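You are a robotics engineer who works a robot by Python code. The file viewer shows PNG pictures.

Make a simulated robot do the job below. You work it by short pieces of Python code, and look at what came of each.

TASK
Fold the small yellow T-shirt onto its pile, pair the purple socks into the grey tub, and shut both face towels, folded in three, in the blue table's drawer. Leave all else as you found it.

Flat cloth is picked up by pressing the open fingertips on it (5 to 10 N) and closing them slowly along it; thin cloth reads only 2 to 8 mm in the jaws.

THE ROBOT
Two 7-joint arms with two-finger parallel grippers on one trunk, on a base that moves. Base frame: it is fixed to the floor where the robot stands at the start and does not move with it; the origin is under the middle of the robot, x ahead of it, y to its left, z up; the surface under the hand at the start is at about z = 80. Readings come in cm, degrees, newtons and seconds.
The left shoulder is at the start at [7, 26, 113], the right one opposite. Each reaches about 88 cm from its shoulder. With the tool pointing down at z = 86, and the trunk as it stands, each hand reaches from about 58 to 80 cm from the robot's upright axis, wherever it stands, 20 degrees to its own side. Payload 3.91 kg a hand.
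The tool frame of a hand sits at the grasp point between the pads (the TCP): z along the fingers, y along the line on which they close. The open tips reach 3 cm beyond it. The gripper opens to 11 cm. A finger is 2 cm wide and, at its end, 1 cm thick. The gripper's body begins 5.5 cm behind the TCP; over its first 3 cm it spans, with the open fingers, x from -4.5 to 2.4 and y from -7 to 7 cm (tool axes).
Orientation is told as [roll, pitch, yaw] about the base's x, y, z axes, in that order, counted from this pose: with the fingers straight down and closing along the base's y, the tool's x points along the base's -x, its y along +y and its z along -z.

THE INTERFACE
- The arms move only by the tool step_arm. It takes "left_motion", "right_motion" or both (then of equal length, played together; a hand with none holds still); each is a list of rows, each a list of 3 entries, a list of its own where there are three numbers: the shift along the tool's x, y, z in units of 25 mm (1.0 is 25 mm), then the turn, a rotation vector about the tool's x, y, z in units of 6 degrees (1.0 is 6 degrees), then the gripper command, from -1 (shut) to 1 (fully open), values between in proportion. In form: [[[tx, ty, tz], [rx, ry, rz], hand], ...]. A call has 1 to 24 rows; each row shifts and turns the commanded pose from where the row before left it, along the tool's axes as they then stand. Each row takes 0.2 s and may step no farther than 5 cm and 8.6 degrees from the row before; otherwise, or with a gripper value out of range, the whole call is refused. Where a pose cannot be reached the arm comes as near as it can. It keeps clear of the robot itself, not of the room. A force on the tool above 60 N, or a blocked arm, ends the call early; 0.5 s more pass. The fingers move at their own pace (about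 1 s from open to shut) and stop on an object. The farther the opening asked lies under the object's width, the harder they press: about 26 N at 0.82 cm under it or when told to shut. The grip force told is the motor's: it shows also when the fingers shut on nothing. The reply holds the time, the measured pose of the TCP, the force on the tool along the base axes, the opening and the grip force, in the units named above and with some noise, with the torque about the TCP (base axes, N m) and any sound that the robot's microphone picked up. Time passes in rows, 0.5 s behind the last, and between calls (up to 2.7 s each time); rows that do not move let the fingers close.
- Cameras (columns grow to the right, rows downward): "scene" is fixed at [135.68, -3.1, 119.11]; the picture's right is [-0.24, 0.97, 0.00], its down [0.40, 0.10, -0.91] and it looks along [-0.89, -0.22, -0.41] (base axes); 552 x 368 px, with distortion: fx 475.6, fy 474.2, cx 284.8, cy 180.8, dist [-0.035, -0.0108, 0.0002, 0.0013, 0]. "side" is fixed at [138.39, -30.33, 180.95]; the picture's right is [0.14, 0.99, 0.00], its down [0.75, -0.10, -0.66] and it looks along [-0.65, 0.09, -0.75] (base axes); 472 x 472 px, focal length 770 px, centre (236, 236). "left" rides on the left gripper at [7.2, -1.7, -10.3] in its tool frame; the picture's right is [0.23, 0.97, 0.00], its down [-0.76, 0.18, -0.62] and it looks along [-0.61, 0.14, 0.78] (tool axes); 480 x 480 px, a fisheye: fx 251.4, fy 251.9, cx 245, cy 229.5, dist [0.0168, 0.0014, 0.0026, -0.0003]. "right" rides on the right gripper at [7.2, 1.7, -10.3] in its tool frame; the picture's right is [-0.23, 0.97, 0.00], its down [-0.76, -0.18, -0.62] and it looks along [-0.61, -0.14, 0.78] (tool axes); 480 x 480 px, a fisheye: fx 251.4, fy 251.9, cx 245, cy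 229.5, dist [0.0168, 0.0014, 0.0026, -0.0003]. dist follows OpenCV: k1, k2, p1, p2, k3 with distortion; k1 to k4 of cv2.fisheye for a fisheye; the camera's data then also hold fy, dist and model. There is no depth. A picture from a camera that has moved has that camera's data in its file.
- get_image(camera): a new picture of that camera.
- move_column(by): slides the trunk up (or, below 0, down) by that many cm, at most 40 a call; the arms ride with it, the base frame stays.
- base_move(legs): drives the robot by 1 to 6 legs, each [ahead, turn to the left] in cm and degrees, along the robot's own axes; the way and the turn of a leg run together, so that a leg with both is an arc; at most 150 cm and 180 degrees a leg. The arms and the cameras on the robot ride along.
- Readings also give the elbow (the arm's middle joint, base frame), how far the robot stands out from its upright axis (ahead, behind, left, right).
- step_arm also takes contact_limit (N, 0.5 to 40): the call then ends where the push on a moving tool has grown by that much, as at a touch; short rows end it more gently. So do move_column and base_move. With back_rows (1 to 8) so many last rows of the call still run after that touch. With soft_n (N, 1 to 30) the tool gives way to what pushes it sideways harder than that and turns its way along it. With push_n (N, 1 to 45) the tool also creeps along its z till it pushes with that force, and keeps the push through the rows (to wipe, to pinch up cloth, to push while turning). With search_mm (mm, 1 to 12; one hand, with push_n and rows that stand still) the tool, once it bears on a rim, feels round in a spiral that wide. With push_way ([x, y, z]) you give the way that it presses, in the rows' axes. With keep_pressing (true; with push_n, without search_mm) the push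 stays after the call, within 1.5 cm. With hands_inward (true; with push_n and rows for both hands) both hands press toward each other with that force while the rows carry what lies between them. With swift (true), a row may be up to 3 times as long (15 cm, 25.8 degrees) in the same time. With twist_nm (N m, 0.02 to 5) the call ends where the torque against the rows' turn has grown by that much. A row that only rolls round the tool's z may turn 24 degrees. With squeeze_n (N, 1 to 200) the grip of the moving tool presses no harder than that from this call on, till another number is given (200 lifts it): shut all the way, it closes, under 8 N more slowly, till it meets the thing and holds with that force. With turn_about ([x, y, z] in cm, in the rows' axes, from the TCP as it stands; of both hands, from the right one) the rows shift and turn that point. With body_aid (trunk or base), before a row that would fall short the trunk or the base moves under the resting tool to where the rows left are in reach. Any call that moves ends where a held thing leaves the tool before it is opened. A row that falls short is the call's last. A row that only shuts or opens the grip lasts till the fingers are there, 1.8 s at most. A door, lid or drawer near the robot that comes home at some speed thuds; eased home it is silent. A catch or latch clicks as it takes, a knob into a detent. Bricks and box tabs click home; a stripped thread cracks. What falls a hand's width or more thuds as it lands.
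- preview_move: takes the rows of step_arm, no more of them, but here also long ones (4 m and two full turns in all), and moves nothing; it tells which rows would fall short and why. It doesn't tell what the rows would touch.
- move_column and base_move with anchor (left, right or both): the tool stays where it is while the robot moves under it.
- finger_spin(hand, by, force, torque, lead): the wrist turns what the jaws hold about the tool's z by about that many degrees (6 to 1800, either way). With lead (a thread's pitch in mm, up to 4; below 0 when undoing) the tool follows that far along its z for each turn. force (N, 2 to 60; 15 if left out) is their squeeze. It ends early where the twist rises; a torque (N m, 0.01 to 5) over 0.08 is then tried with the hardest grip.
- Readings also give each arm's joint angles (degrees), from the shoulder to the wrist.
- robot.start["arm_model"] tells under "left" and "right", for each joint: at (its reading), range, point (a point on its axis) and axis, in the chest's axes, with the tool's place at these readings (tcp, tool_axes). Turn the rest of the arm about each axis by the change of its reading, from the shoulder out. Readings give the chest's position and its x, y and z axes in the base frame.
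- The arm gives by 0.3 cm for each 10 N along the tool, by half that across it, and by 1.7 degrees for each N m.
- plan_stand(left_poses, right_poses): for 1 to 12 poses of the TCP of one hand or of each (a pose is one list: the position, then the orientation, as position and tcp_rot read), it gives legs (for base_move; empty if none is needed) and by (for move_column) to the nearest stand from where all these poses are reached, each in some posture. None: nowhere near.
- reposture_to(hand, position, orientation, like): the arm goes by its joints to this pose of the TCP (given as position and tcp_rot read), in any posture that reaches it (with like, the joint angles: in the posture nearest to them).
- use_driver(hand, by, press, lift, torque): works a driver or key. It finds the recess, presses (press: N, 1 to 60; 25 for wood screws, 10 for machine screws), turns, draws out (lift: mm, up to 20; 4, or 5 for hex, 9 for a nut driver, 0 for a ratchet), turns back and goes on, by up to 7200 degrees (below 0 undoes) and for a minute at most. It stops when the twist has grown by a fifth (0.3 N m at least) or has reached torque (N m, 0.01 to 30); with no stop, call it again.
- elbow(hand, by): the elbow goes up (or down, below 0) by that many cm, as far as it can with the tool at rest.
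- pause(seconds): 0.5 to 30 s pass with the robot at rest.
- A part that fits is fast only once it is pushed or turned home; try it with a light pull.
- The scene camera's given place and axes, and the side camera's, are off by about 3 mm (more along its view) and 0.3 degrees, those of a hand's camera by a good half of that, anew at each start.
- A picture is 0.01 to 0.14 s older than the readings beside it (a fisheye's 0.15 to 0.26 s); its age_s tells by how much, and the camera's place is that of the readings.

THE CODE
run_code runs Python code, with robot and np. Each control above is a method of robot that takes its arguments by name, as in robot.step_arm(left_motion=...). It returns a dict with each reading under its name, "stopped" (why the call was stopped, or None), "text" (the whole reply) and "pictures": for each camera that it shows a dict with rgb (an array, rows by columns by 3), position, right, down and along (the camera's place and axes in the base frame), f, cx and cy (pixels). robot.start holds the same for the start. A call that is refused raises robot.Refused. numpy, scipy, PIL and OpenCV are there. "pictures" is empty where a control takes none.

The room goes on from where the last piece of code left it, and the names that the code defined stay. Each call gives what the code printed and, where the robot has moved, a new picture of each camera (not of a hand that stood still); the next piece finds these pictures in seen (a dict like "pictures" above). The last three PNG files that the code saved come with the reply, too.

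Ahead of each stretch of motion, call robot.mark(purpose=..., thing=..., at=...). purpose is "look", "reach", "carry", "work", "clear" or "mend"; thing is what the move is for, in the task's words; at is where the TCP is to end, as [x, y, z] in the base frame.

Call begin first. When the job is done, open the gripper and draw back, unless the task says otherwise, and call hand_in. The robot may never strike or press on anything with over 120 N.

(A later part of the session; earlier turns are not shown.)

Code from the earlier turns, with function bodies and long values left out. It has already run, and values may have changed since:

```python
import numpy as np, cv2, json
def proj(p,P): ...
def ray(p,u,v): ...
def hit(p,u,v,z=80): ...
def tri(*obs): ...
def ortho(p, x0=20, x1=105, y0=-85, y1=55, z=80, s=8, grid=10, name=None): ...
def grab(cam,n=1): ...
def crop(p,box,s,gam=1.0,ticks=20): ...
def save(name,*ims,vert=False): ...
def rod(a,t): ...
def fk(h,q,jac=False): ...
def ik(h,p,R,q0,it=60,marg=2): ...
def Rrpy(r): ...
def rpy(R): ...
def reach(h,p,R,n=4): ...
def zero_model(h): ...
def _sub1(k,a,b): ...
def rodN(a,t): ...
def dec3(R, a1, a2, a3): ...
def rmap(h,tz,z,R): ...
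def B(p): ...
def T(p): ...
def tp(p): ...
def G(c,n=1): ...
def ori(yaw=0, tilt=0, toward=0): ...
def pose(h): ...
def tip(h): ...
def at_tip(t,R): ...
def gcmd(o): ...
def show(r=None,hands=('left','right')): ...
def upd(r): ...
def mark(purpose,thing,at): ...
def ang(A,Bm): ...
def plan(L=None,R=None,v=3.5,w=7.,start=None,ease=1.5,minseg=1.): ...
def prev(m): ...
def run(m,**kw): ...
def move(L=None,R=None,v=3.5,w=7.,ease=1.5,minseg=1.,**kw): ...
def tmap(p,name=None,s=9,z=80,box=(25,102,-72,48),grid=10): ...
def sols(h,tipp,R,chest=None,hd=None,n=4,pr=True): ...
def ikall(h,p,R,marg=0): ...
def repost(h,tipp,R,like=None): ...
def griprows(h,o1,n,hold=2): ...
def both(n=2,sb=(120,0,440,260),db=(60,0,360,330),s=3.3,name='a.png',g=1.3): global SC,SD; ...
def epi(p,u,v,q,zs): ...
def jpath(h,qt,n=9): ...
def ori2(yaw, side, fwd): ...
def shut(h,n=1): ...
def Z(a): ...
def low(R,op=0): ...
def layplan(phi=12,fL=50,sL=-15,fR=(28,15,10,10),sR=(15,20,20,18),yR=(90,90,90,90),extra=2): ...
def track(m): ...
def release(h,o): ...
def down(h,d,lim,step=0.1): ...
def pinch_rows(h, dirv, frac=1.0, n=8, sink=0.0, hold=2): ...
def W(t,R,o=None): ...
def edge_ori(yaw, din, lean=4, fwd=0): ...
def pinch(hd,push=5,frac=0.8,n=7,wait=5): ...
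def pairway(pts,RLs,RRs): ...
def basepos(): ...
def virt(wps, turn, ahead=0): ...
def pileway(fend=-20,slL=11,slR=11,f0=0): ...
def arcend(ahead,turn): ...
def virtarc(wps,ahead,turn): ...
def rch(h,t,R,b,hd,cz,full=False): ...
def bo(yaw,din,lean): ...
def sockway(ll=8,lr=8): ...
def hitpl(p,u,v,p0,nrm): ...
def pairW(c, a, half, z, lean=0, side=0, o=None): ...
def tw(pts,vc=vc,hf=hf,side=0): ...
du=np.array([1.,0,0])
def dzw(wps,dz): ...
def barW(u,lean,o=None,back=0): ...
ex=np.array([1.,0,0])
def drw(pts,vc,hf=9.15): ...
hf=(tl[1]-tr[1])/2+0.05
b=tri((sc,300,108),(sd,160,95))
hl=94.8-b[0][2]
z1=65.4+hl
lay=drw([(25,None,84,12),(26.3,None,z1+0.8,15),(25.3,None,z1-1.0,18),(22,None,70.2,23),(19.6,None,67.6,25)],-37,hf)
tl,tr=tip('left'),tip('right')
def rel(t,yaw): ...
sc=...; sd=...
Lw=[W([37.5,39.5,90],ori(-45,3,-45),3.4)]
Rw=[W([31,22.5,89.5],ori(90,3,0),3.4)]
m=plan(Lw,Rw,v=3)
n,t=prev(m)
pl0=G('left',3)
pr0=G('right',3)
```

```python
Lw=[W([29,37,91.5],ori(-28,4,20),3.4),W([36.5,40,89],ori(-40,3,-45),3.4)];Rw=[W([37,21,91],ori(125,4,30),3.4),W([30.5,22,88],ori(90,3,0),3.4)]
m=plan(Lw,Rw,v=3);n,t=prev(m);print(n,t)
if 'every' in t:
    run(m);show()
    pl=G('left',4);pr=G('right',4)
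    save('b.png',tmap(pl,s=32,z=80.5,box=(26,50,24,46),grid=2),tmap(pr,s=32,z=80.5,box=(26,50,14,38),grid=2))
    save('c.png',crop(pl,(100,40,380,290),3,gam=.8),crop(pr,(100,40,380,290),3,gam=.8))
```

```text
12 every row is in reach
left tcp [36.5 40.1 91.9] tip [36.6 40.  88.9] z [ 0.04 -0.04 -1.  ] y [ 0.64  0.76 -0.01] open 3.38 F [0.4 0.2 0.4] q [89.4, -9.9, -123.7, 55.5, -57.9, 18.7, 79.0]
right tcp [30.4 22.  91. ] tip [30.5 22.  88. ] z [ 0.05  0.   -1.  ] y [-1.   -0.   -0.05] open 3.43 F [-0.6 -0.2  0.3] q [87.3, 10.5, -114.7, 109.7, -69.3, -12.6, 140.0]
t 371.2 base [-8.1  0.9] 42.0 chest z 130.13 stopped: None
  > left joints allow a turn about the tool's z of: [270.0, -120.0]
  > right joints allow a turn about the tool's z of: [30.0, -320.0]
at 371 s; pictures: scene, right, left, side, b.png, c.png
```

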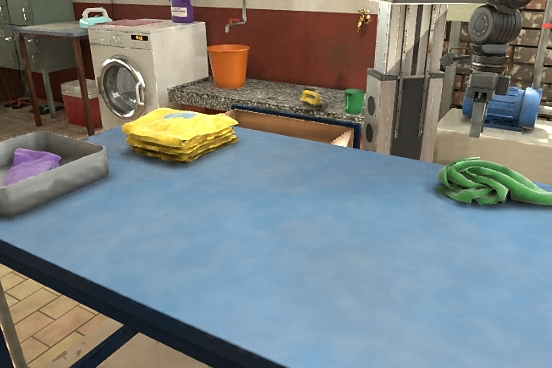

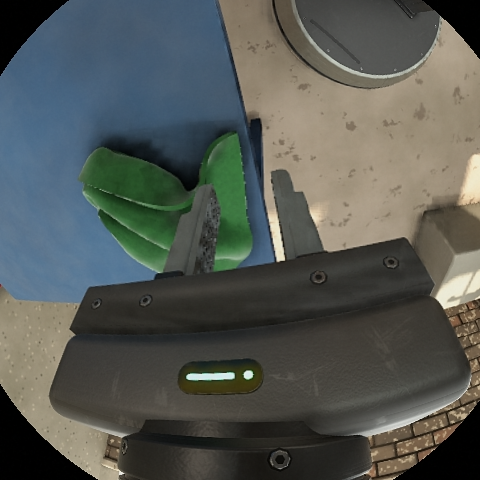

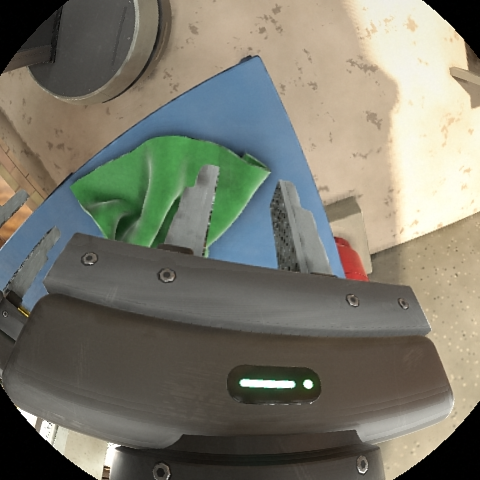

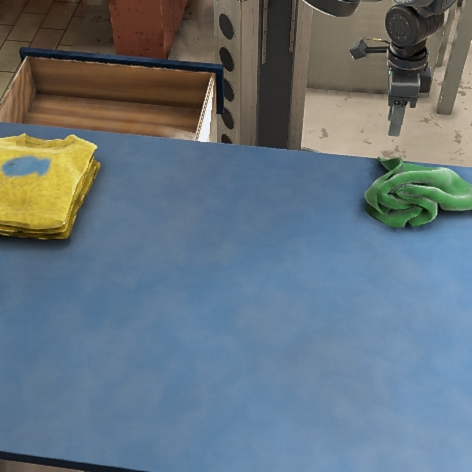

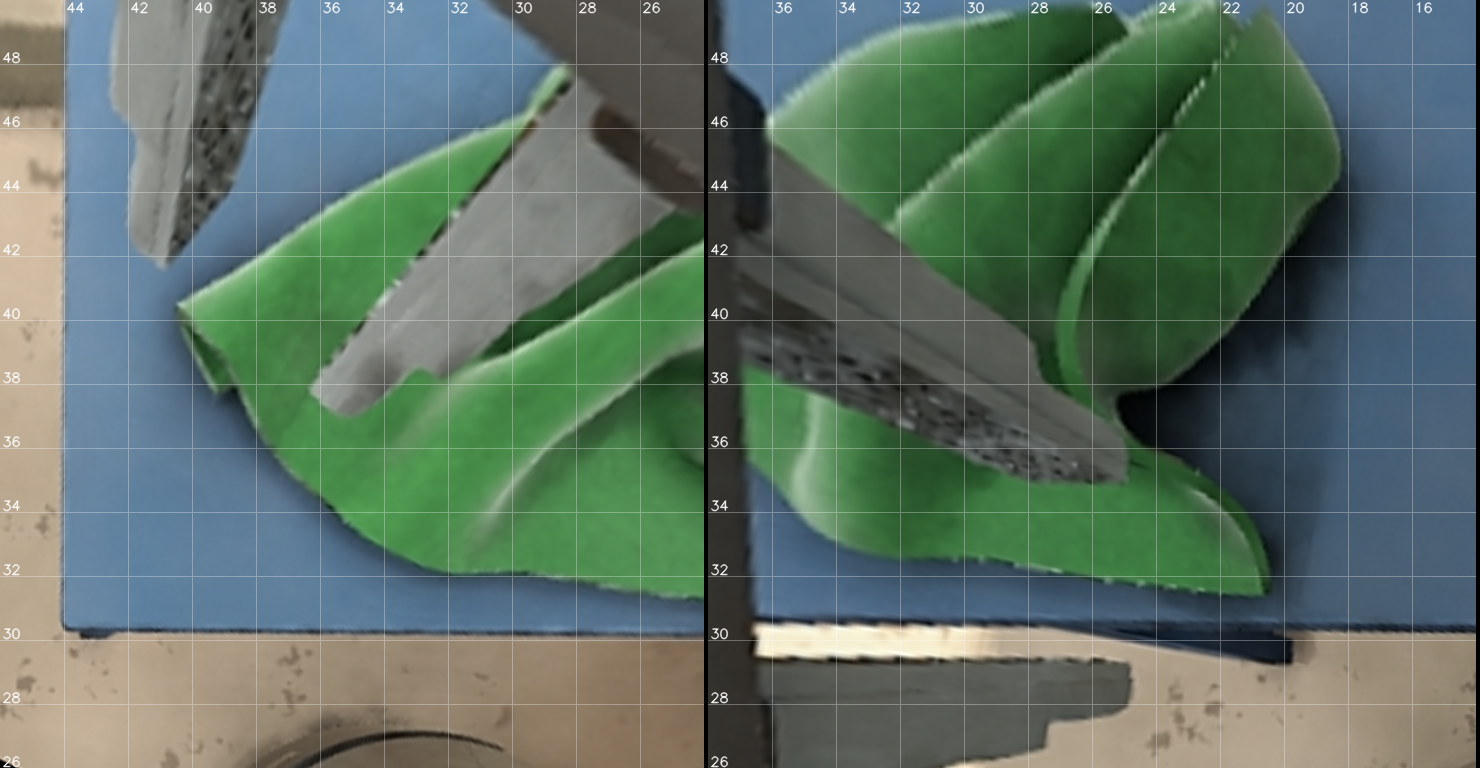

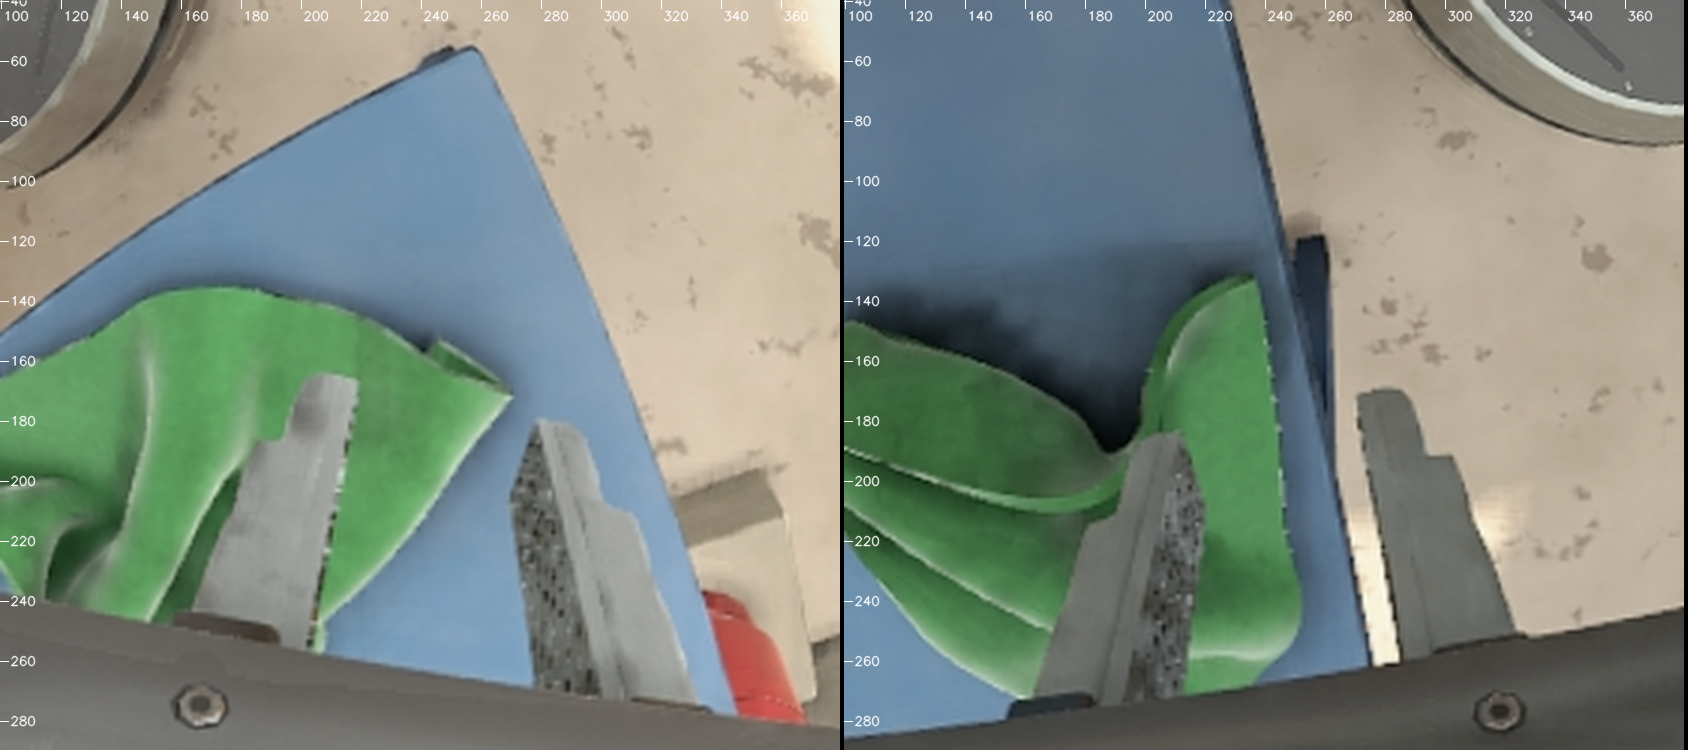

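```python
print('corner',tri((pr,236,132),(pl,70,187),(pl0,161,201)))
for uv in((222,137),(211,147),(204,160),(201,178),(196,197),(180,206)):
    print(uv,[(z,hit(pr,*uv,z).round(1).tolist()[:2],proj(sd,hit(pr,*uv,z))[0].round(0).tolist(),proj(pl,hit(pr,*uv,z))[0].round(0).tolist()) for z in(81,82,83,84)])
save('a.png',crop(sd,(362,145,422,195),12,ticks=10),crop(pl,(50,160,160,260),7,gam=.8,ticks=10))
```

```text
corner (array([31.07, 20.17, 81.05]), array([0.37, 0.07, 0.37]))
(222, 137) [(81, [32.6, 20.6], [381.0, 161.0], [80.0, 195.0]), (82, [32.4, 20.3], [380.0, 156.0], [74.0, 200.0]), (83, [32.2, 20.0], [380.0, 151.0], [67.0, 205.0]), (84, [32.0, 19.7], [379.0, 146.0], [60.0, 210.0])]
(211, 147) [(81, [33.8, 21.3], [385.0, 165.0], [90.0, 200.0]), (82, [33.5, 20.9], [384.0, 160.0], [83.0, 205.0]), (83, [33.2, 20.6], [383.0, 155.0], [76.0, 210.0]), (84, [33.0, 20.3], [382.0, 150.0], [68.0, 215.0])]
(204, 160) [(81, [34.7, 22.3], [390.0, 169.0], [100.0, 203.0]), (82, [34.4, 21.9], [389.0, 164.0], [93.0, 207.0]), (83, [34.1, 21.5], [388.0, 159.0], [85.0, 212.0]), (84, [33.8, 21.2], [387.0, 153.0], [77.0, 217.0])]
(201, 178) [(81, [35.6, 24.0], [399.0, 173.0], [114.0, 202.0]), (82, [35.2, 23.5], [398.0, 168.0], [106.0, 207.0]), (83, [34.9, 23.0], [396.0, 162.0], [97.0, 212.0]), (84, [34.5, 22.6], [394.0, 157.0], [89.0, 217.0])]
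(196, 197) [(81, [36.7, 25.8], [409.0, 178.0], [131.0, 203.0]), (82, [36.3, 25.3], [407.0, 173.0], [122.0, 208.0]), (83, [35.9, 24.7], [405.0, 167.0], [113.0, 213.0]), (84, [35.5, 24.2], [403.0, 161.0], [103.0, 218.0])]
(180, 206) [(81, [38.7, 26.5], [413.0, 186.0], [147.0, 214.0]), (82, [38.2, 25.9], [411.0, 180.0], [137.0, 218.0]), (83, [37.7, 25.3], [409.0, 174.0], [127.0, 223.0]), (84, [37.2, 24.7], [406.0, 168.0], [117.0, 227.0])]
at 371 s; pictures: a.png
```

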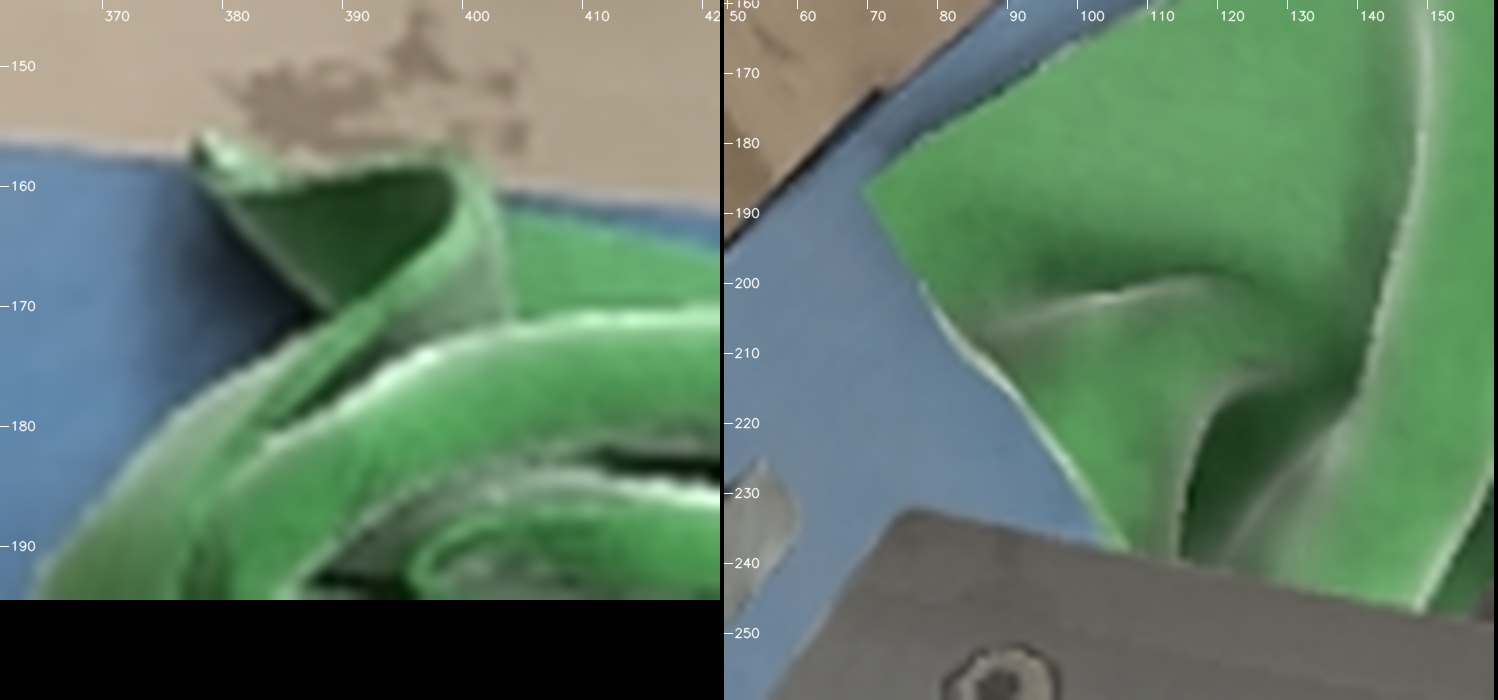

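```python
nL=np.array([0.52,-0.854,0]);RL=edge_ori(-148.7,nL,5);nR=np.array([0.997,-0.08,0]);RR=edge_ori(85.5,nR,3)
gL=np.array([39.0,38.55,81.6]);gR=np.array([32.1,22.5,81.2])
Lw=[W([38,39.5,86.5],edge_ori(-120,nL,4),3.4),W(gL+[-0.2,0.3,2.4],RL,3.4),W(gL,RL,3.4)]
Rw=[W([30.6,22.4,85.5],RR,2.8),W([31,22.5,83.2],RR,2.8),W(gR,RR,2.8)]
m=plan(Lw,Rw,v=2,w=7.5);n,t=prev(m);print(n,t)
if 'every' in t:
    run(m)
    pl=G('left',2);pr=G('right',2)
    save('a.png',crop(pl,(120,60,380,300),3,gam=.8),crop(pr,(120,60,380,300),3,gam=.8));show()
```

```text
18 every row is in reach
left tcp [38.8 38.7 84.6] tip [38.9 38.5 81.6] z [ 0.05 -0.08 -1.  ] y [ 0.52 -0.85  0.09] open 3.38 F [ 0.3 -0.   0.5] q [77.3, -20.2, -134.2, 29.4, -52.4, 29.4, -36.1]
right tcp [31.9 22.5 84.2] tip [32.1 22.5 81.2] z [ 0.05 -0.   -1.  ] y [-1.    0.08 -0.05] open 2.83 F [-0.5 -0.4  0.5] q [79.7, 10.4, -117.7, 98.6, -64.2, -16.4, 134.0]
t 375.3 base [-8.1  0.9] 42.0 chest z 130.17 stopped: None
  > left joints allow a turn about the tool's z of: [150.0, -220.0]
  > right joints allow a turn about the tool's z of: [40.0, -310.0]
at 375 s; pictures: scene, right, left, side, a.png
```

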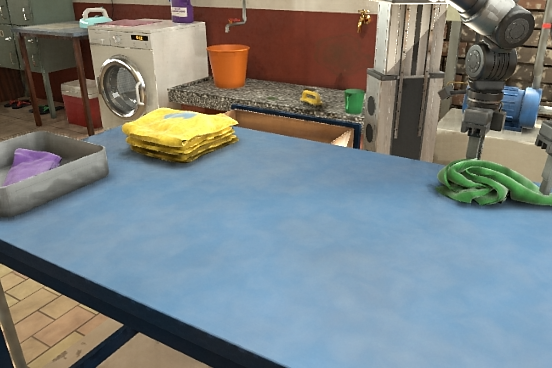

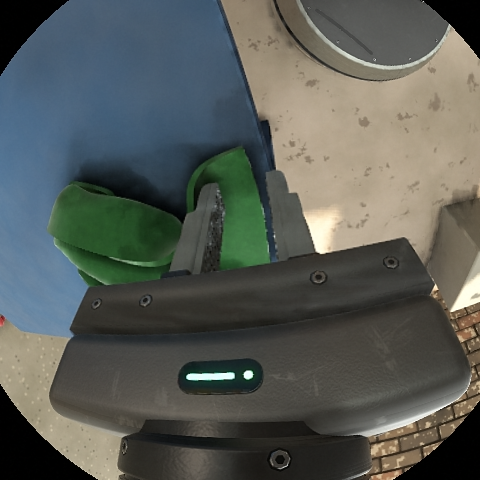

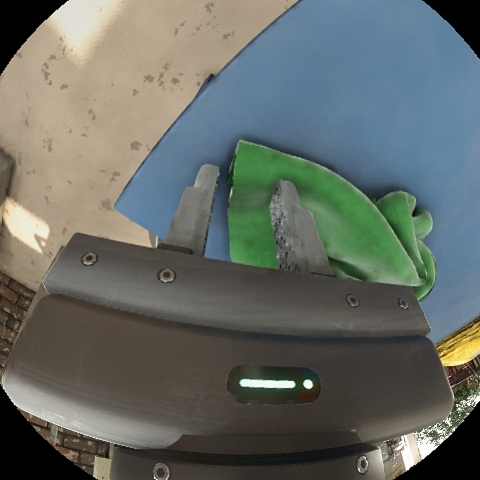

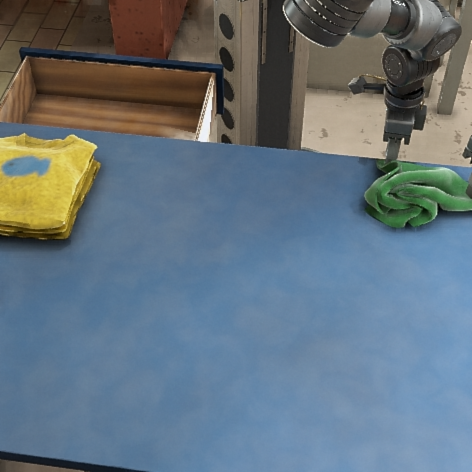

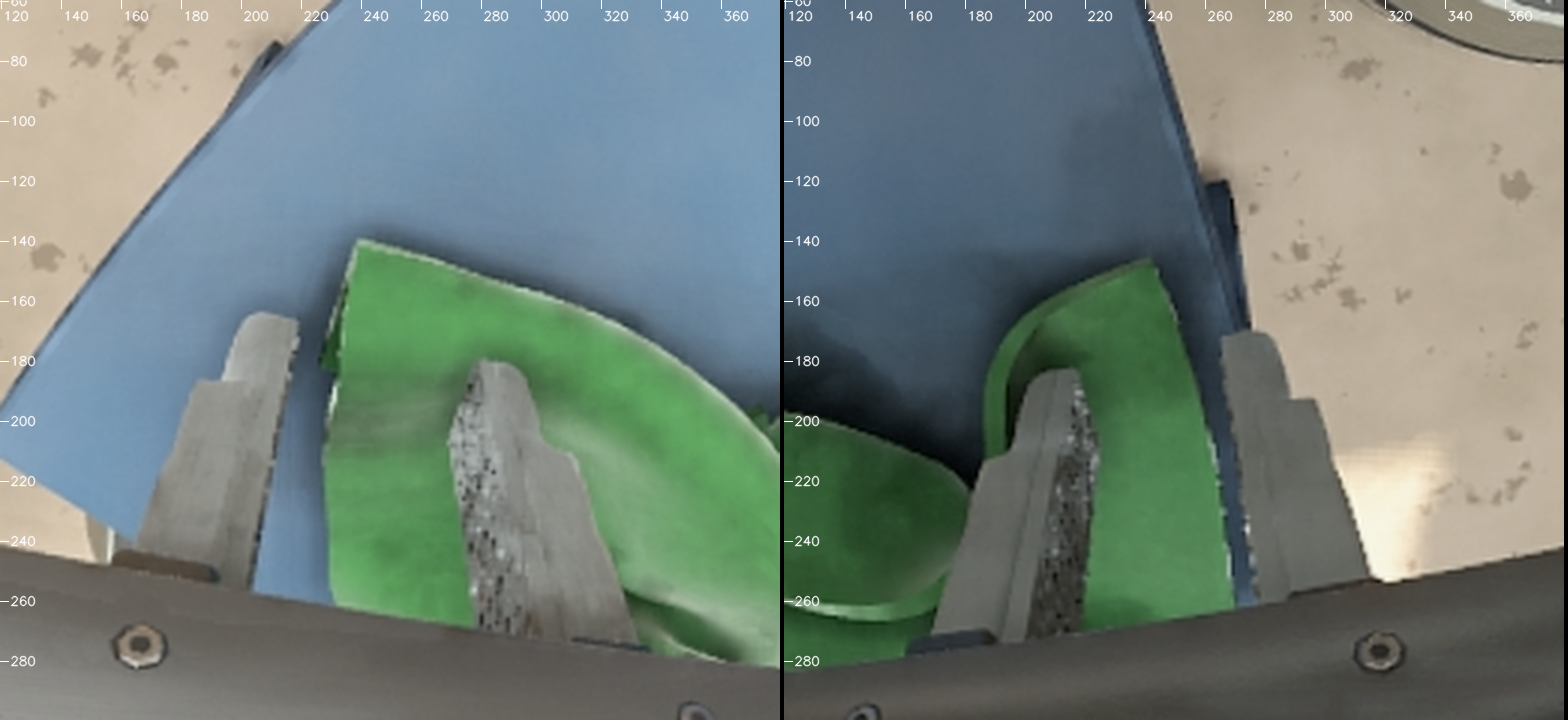

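```python
pinch({'left':nL,'right':nR},push=5,frac=0.8,wait=5,n=7)
pl=G('left',2);pr=G('right',2)
save('a.png',crop(pl,(120,60,380,300),3,gam=.8),crop(pr,(120,60,380,300),3,gam=.8))
```

```text
left tcp [39.5 37.8 83.6] tip [39.6 37.5 80.6] z [ 0.05 -0.07 -1.  ] y [ 0.52 -0.85  0.09] open 0.62 F [-0.1  1.5  4.3] q [74.1, -24.4, -142.3, 21.8, -49.0, 36.0, -33.5]
right tcp [32.8 22.4 83.3] tip [33.  22.4 80.3] z [ 0.06 -0.01 -1.  ] y [-1.    0.08 -0.06] open 0.36 F [-1.1  0.8  5. ] q [78.8, 11.0, -118.0, 96.5, -63.5, -16.6, 131.7]
t 380.0 base [-8.1  0.9] 42.0 chest z 130.17 stopped: None
  > left joints allow a turn about the tool's z of: [140.0, -200.0]
  > right joints allow a turn about the tool's z of: [50.0, -310.0]
at 380 s; pictures: scene, right, left, side, a.png
```

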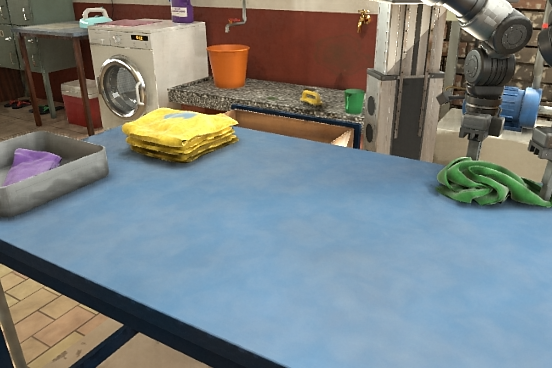

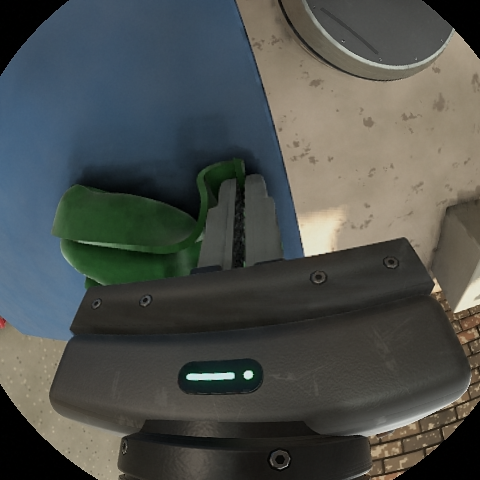

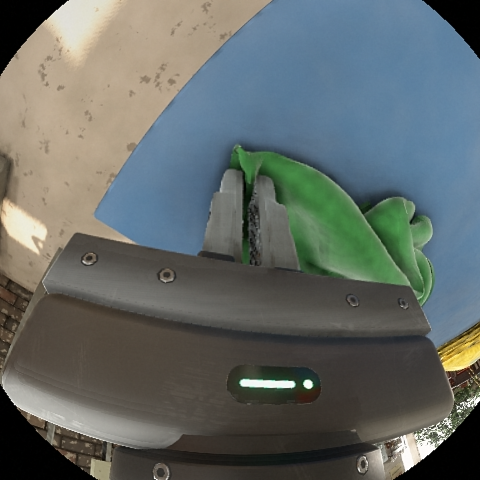

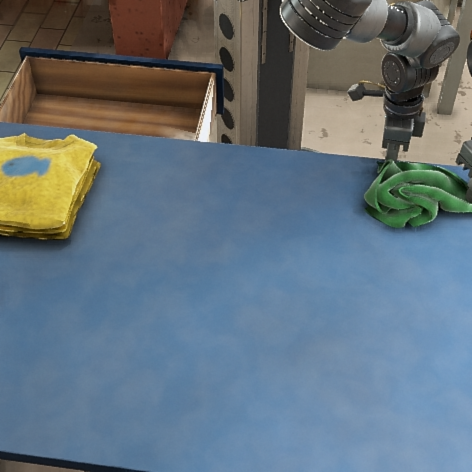

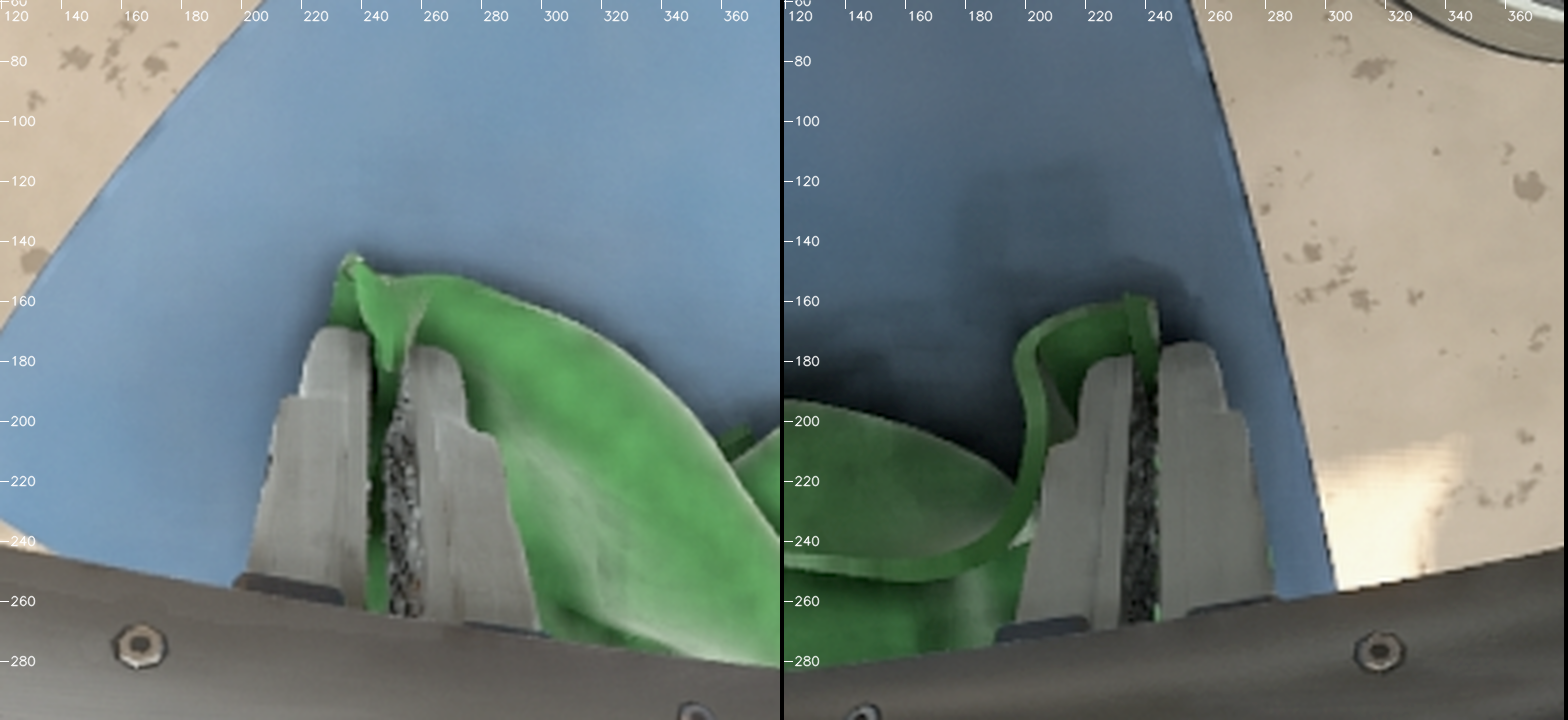

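```python
tl,tr=tip('left'),tip('right')
a1=pairW((38,29),-8,8.7,96);a2=pairW((39,29.5),12,9.1,107);a3=pairW((39.5,30.5),26,9.2,115)
Lw=[W(tl+[0.3,-0.3,4],edge_ori(-142,nL,2)),a1[0],a2[0],a3[0]];Rw=[W(tr+[0.8,-0.5,4],edge_ori(84,nR,1)),a1[1],a2[1],a3[1]]
m=plan(Lw,Rw,v=2.6,ease=2);n,t=prev(m);print(n,t)
if 'every' in t:
    mark('carry','green face towel',[57,-6,114])
    run(m);show()
    pl=G('left',2);pr=G('right',2);sc=G('scene',3)
    save('a.png',crop(pl,(120,20,380,300),3,gam=.8),crop(pr,(120,20,380,300),3,gam=.8))
```

```text
18 every row is in reach
left tcp [ 35.7  38.7 117.8] tip [ 35.7  38.7 114.8] z [-0. -0. -1.] y [ 0.9   0.44 -0.  ] open 0.47 F [ 0.4 -0.5  0.2] q [119.0, -10.1, -119.4, 65.1, -70.5, 40.3, 58.8]
right tcp [ 43.8  22.3 117.8] tip [ 43.8  22.3 114.8] z [-0.01  0.   -1.  ] y [-0.9  -0.44  0.01] open 0.34 F [-0.4 -0.1  0. ] q [124.6, 21.8, -119.1, 101.3, -68.8, 28.7, 92.6]
t 384.1 base [-8.1  0.9] 42.0 chest z 130.17 stopped: None
  > left joints allow a turn about the tool's z of: [250.0, -120.0]
  > right joints allow a turn about the tool's z of: [80.0, -270.0]
at 384 s; pictures: scene, right, left, side, a.png
```

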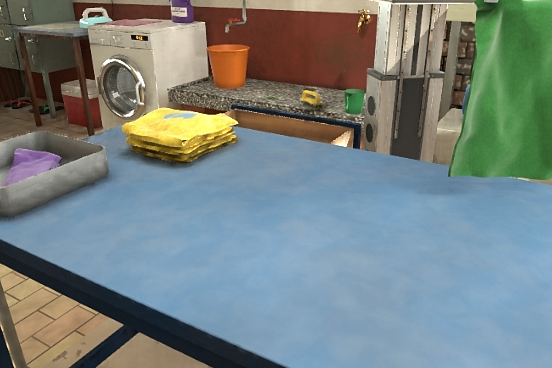

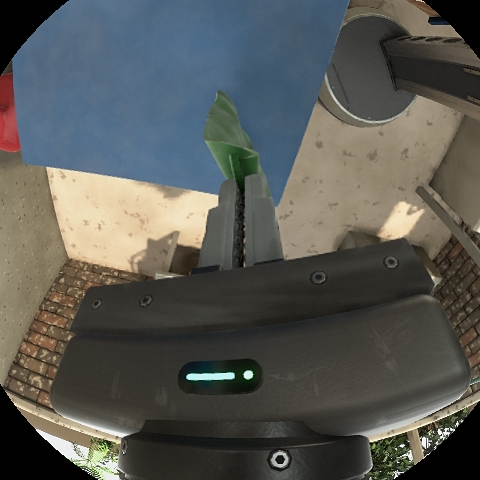

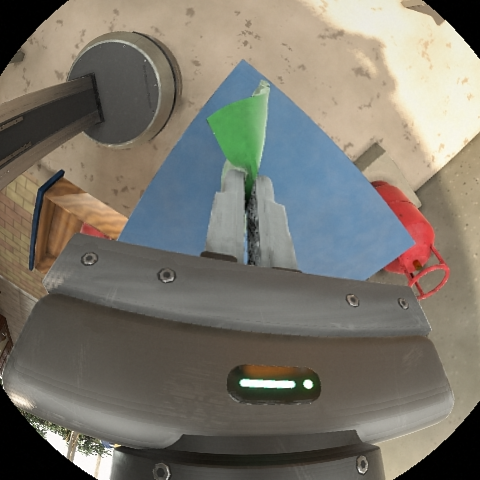

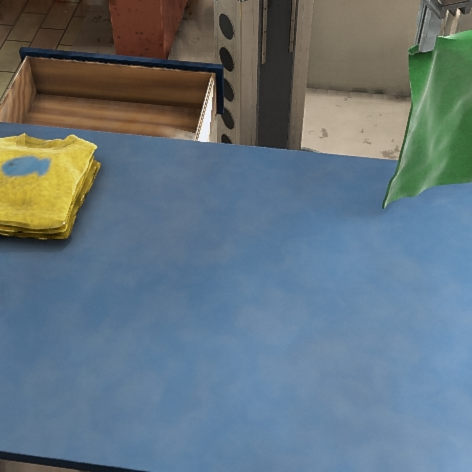

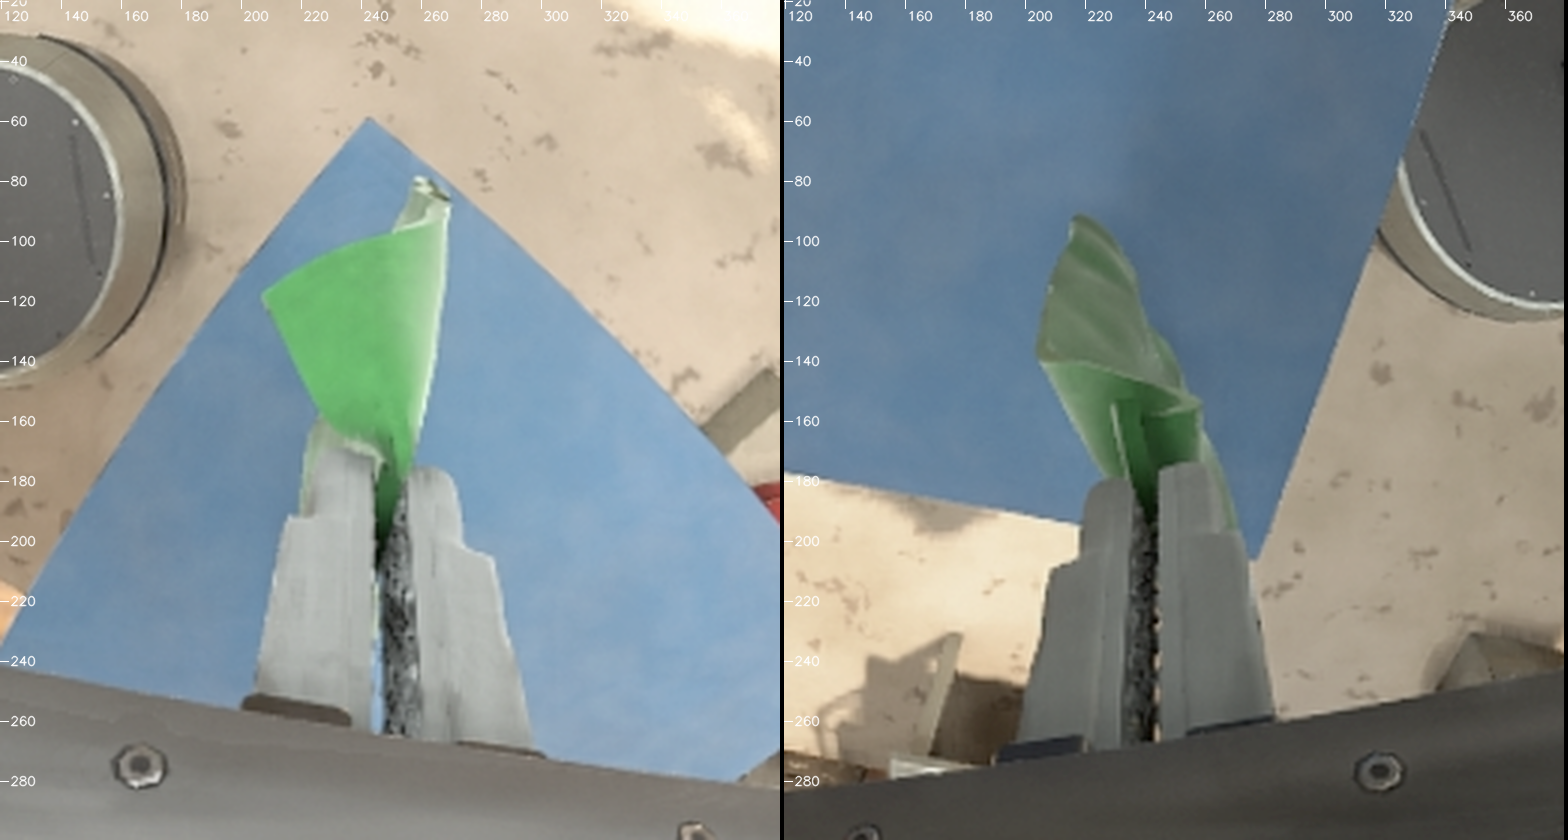

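```python
upd(robot.base_move(legs=[[0,-33]]));show()
sc=G('scene',4);sd=G('side',6);pl=G('left',3);pr=G('right',3)
save('a.png',crop(sc,(270,0,470,200),4),crop(sd,(180,0,420,220),4,gam=.8))
save('c.png',crop(pl,(120,20,380,300),3,gam=.8),crop(pr,(120,20,380,300),3,gam=.8))
```

```text
left tcp [ 49.3   9.2 117.8] tip [ 49.2   9.2 114.8] z [-0.  0. -1.] y [ 0.99 -0.11 -0.  ] open 0.47 F [ 0.7 -0.1  0.3] q [118.9, -10.3, -119.6, 64.7, -70.6, 40.4, 58.5]
right tcp [ 47.1  -9.  117.8] tip [ 47.1  -9.  114.8] z [-0.01  0.   -1.  ] y [-0.99  0.11  0.01] open 0.34 F [-0.4  0.2  0. ] q [124.6, 21.7, -119.1, 101.3, -68.8, 28.7, 92.4]
t 389.1 base [-7.9  1.3] 9.2 chest z 130.17 stopped: None
at 389 s; pictures: scene, right, left, side, a.png, c.png
```

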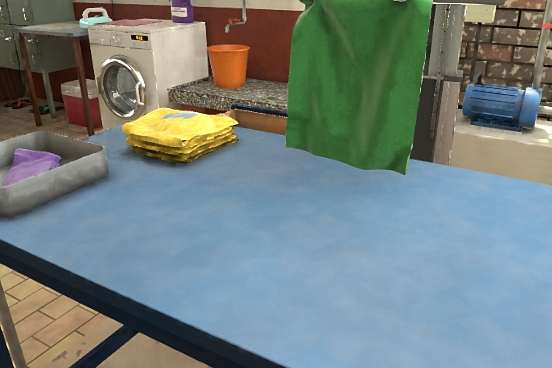

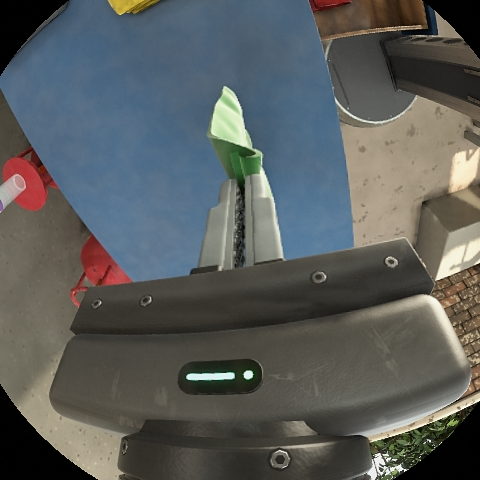

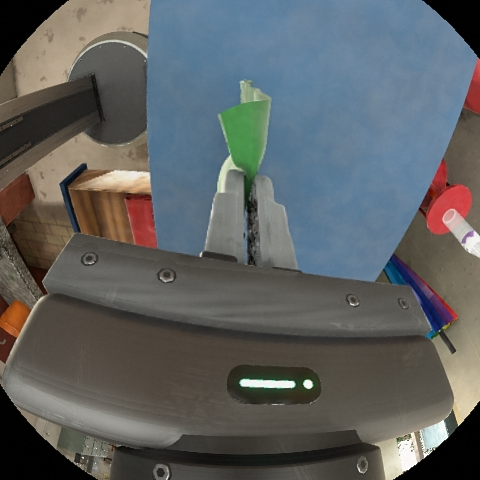

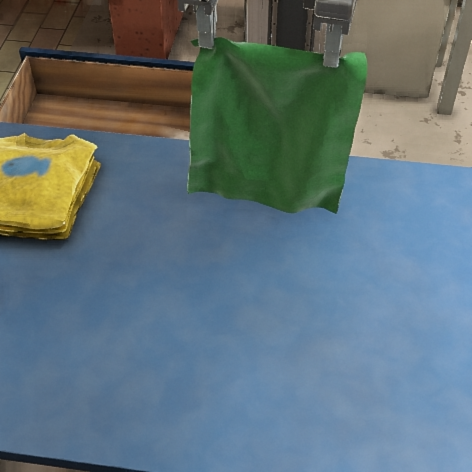

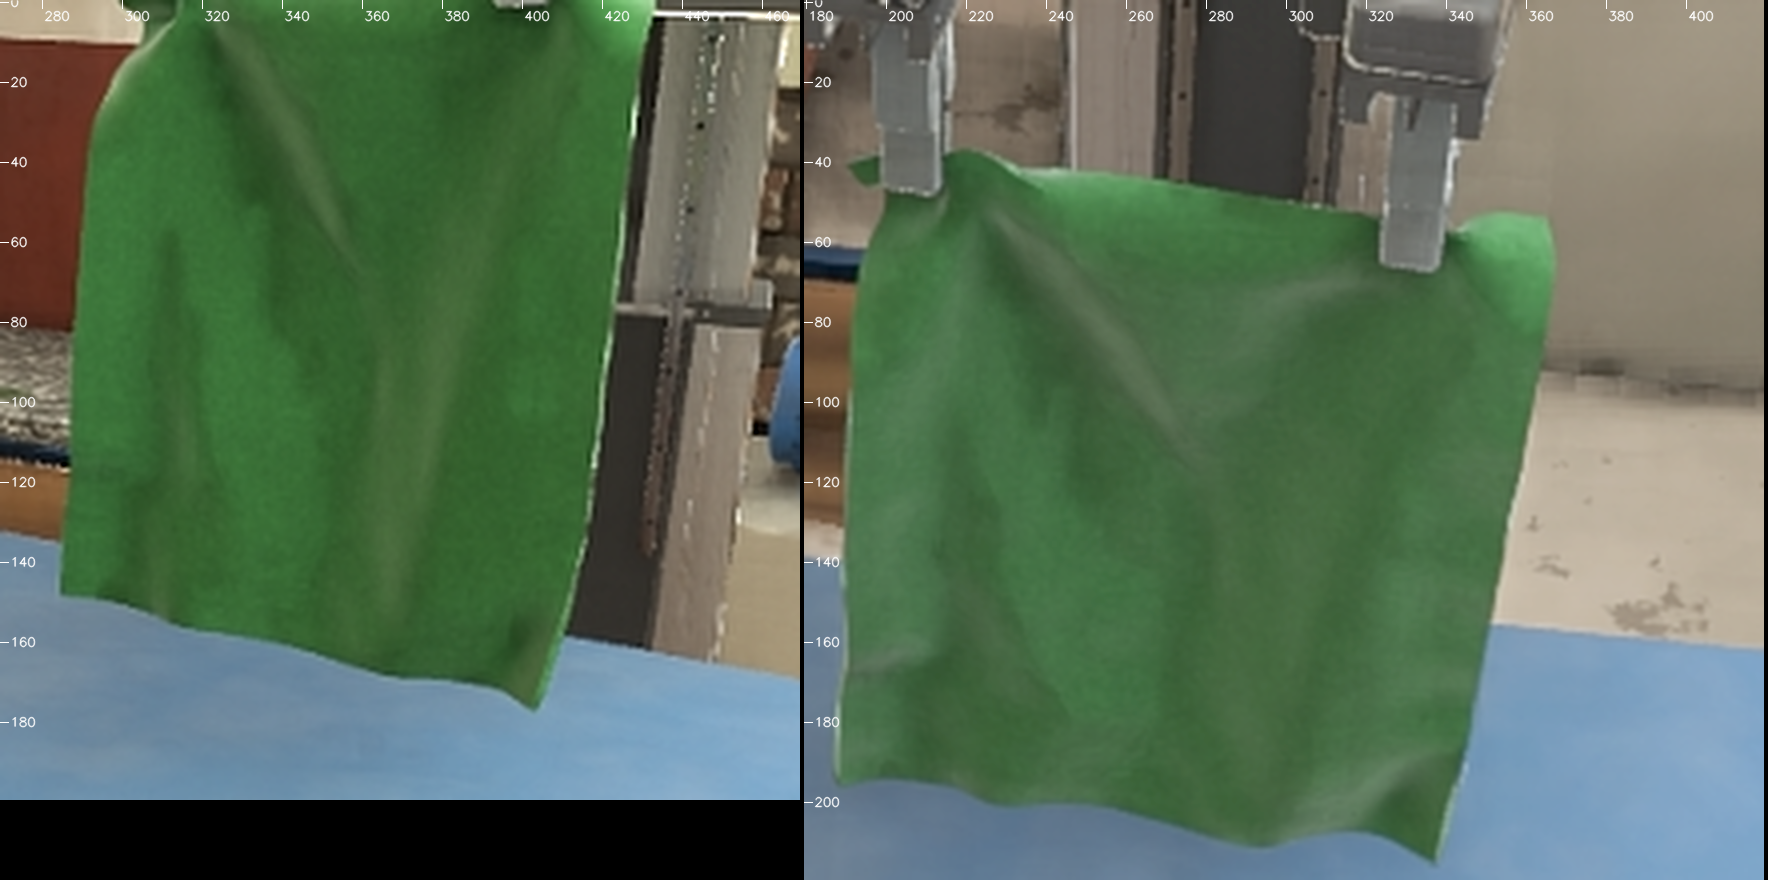

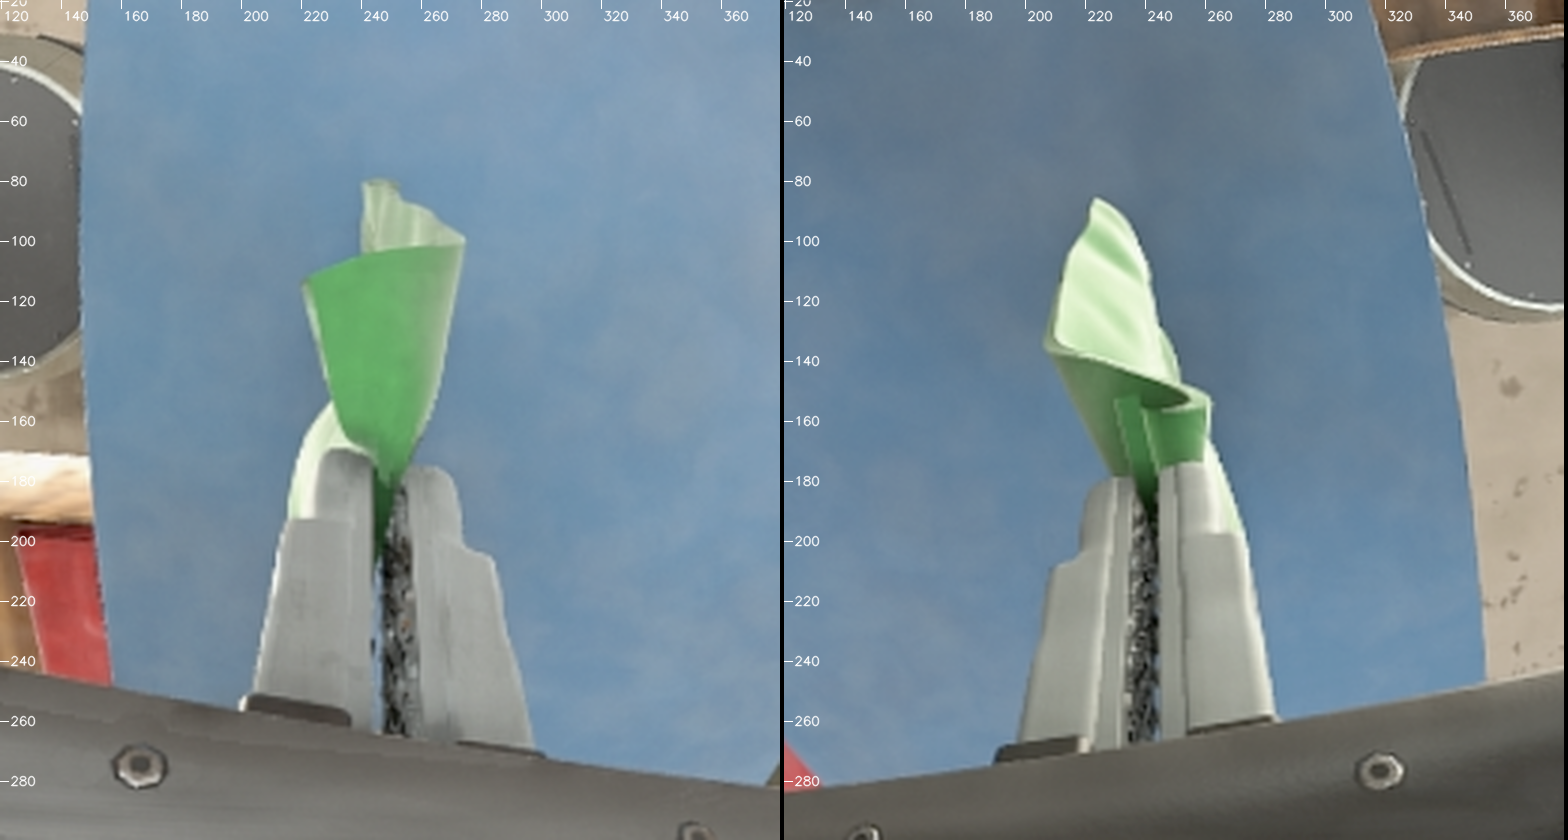

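```python
a=tri((sc,284.5,148),(sd,188,195));b=tri((sc,403.5,177),(sd,338,215));print(a,b,np.linalg.norm(a[0]-b[0]))
n0=Z(-6.5)@ex;c0=(tip('left')+tip('right'))/2
for nm,uv in dict(topL=(366,55),topR=(191,41),mid=(270,45),sideR=(193,80)).items():print(nm,hitpl(sd,*uv,c0,n0).round(1))
```

```text
(array([ 49.23, -13.14,  84.18]), array([0.15, 0.15])) (array([50.09, 12.97, 83.49]), array([0.08, 0.08])) 26.13326998291641
topL [ 49.7  13.7 116.3]
topR [ 46.8 -11.8 114.3]
mid [ 48.2   0.  115.6]
sideR [ 46.8 -11.8 107.2]
at 389 s; pictures: none, as the robot has not moved
```

```python
vcG=0.5;hfG=9.5
Lw,Rw=tw([(54.5,113.6,6),(58.3,111.9,10),(58.2,110.8,10),(55.8,108.4,10),(46.6,99.8,8),(37.0,92.2,4)],vc=vcG,hf=hfG)
Lw=[(w[0]+[0,0,0.25],w[1],w[2]) for w in Lw];Rw=[(w[0]-[0,0,0.25],w[1],w[2]) for w in Rw]
m=plan(Lw,Rw,v=1.8,ease=3);n,t=prev(m);print(n,t)
if 'every' in t:
    mark('work','green face towel',[46,-9,85.5])
    run(m);show()
    sc=G('scene',3);sd=G('side',3);pl=G('left',3);pr=G('right',3)
    save('a.png',crop(sc,(250,60,470,240),4),crop(sd,(160,80,400,280),3.6))
    save('b.png',tmap(pl,s=20,z=80.4,box=(30,64,-18,20),grid=2),tmap(pr,s=20,z=80.4,box=(30,64,-18,20),grid=2))
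```

```text
26 every row is in reach
left tcp [36.7  9.9 95.5] tip [36.9  9.9 92.5] z [ 0.07  0.   -1.  ] y [ 1.   -0.    0.07] open 0.47 F [ 0.5 -2.1  0.1] q [96.9, -1.3, -118.0, 101.7, -61.4, -2.9, 92.2]
right tcp [36.8 -9.1 94.9] tip [37.  -9.1 91.9] z [ 0.08  0.   -1.  ] y [-1.    0.01 -0.08] open 0.34 F [-0.   2.3  0.6] q [100.2, 18.9, -127.0, 121.9, -57.1, -12.6, 106.9]
t 397.9 base [-7.9  1.3] 9.2 chest z 130.17 stopped: None
  > left joints allow a turn about the tool's z of: [270.0, -80.0]
  > right joints allow a turn about the tool's z of: [60.0, -280.0]
at 398 s; pictures: scene, right, left, side, a.png, b.png
```

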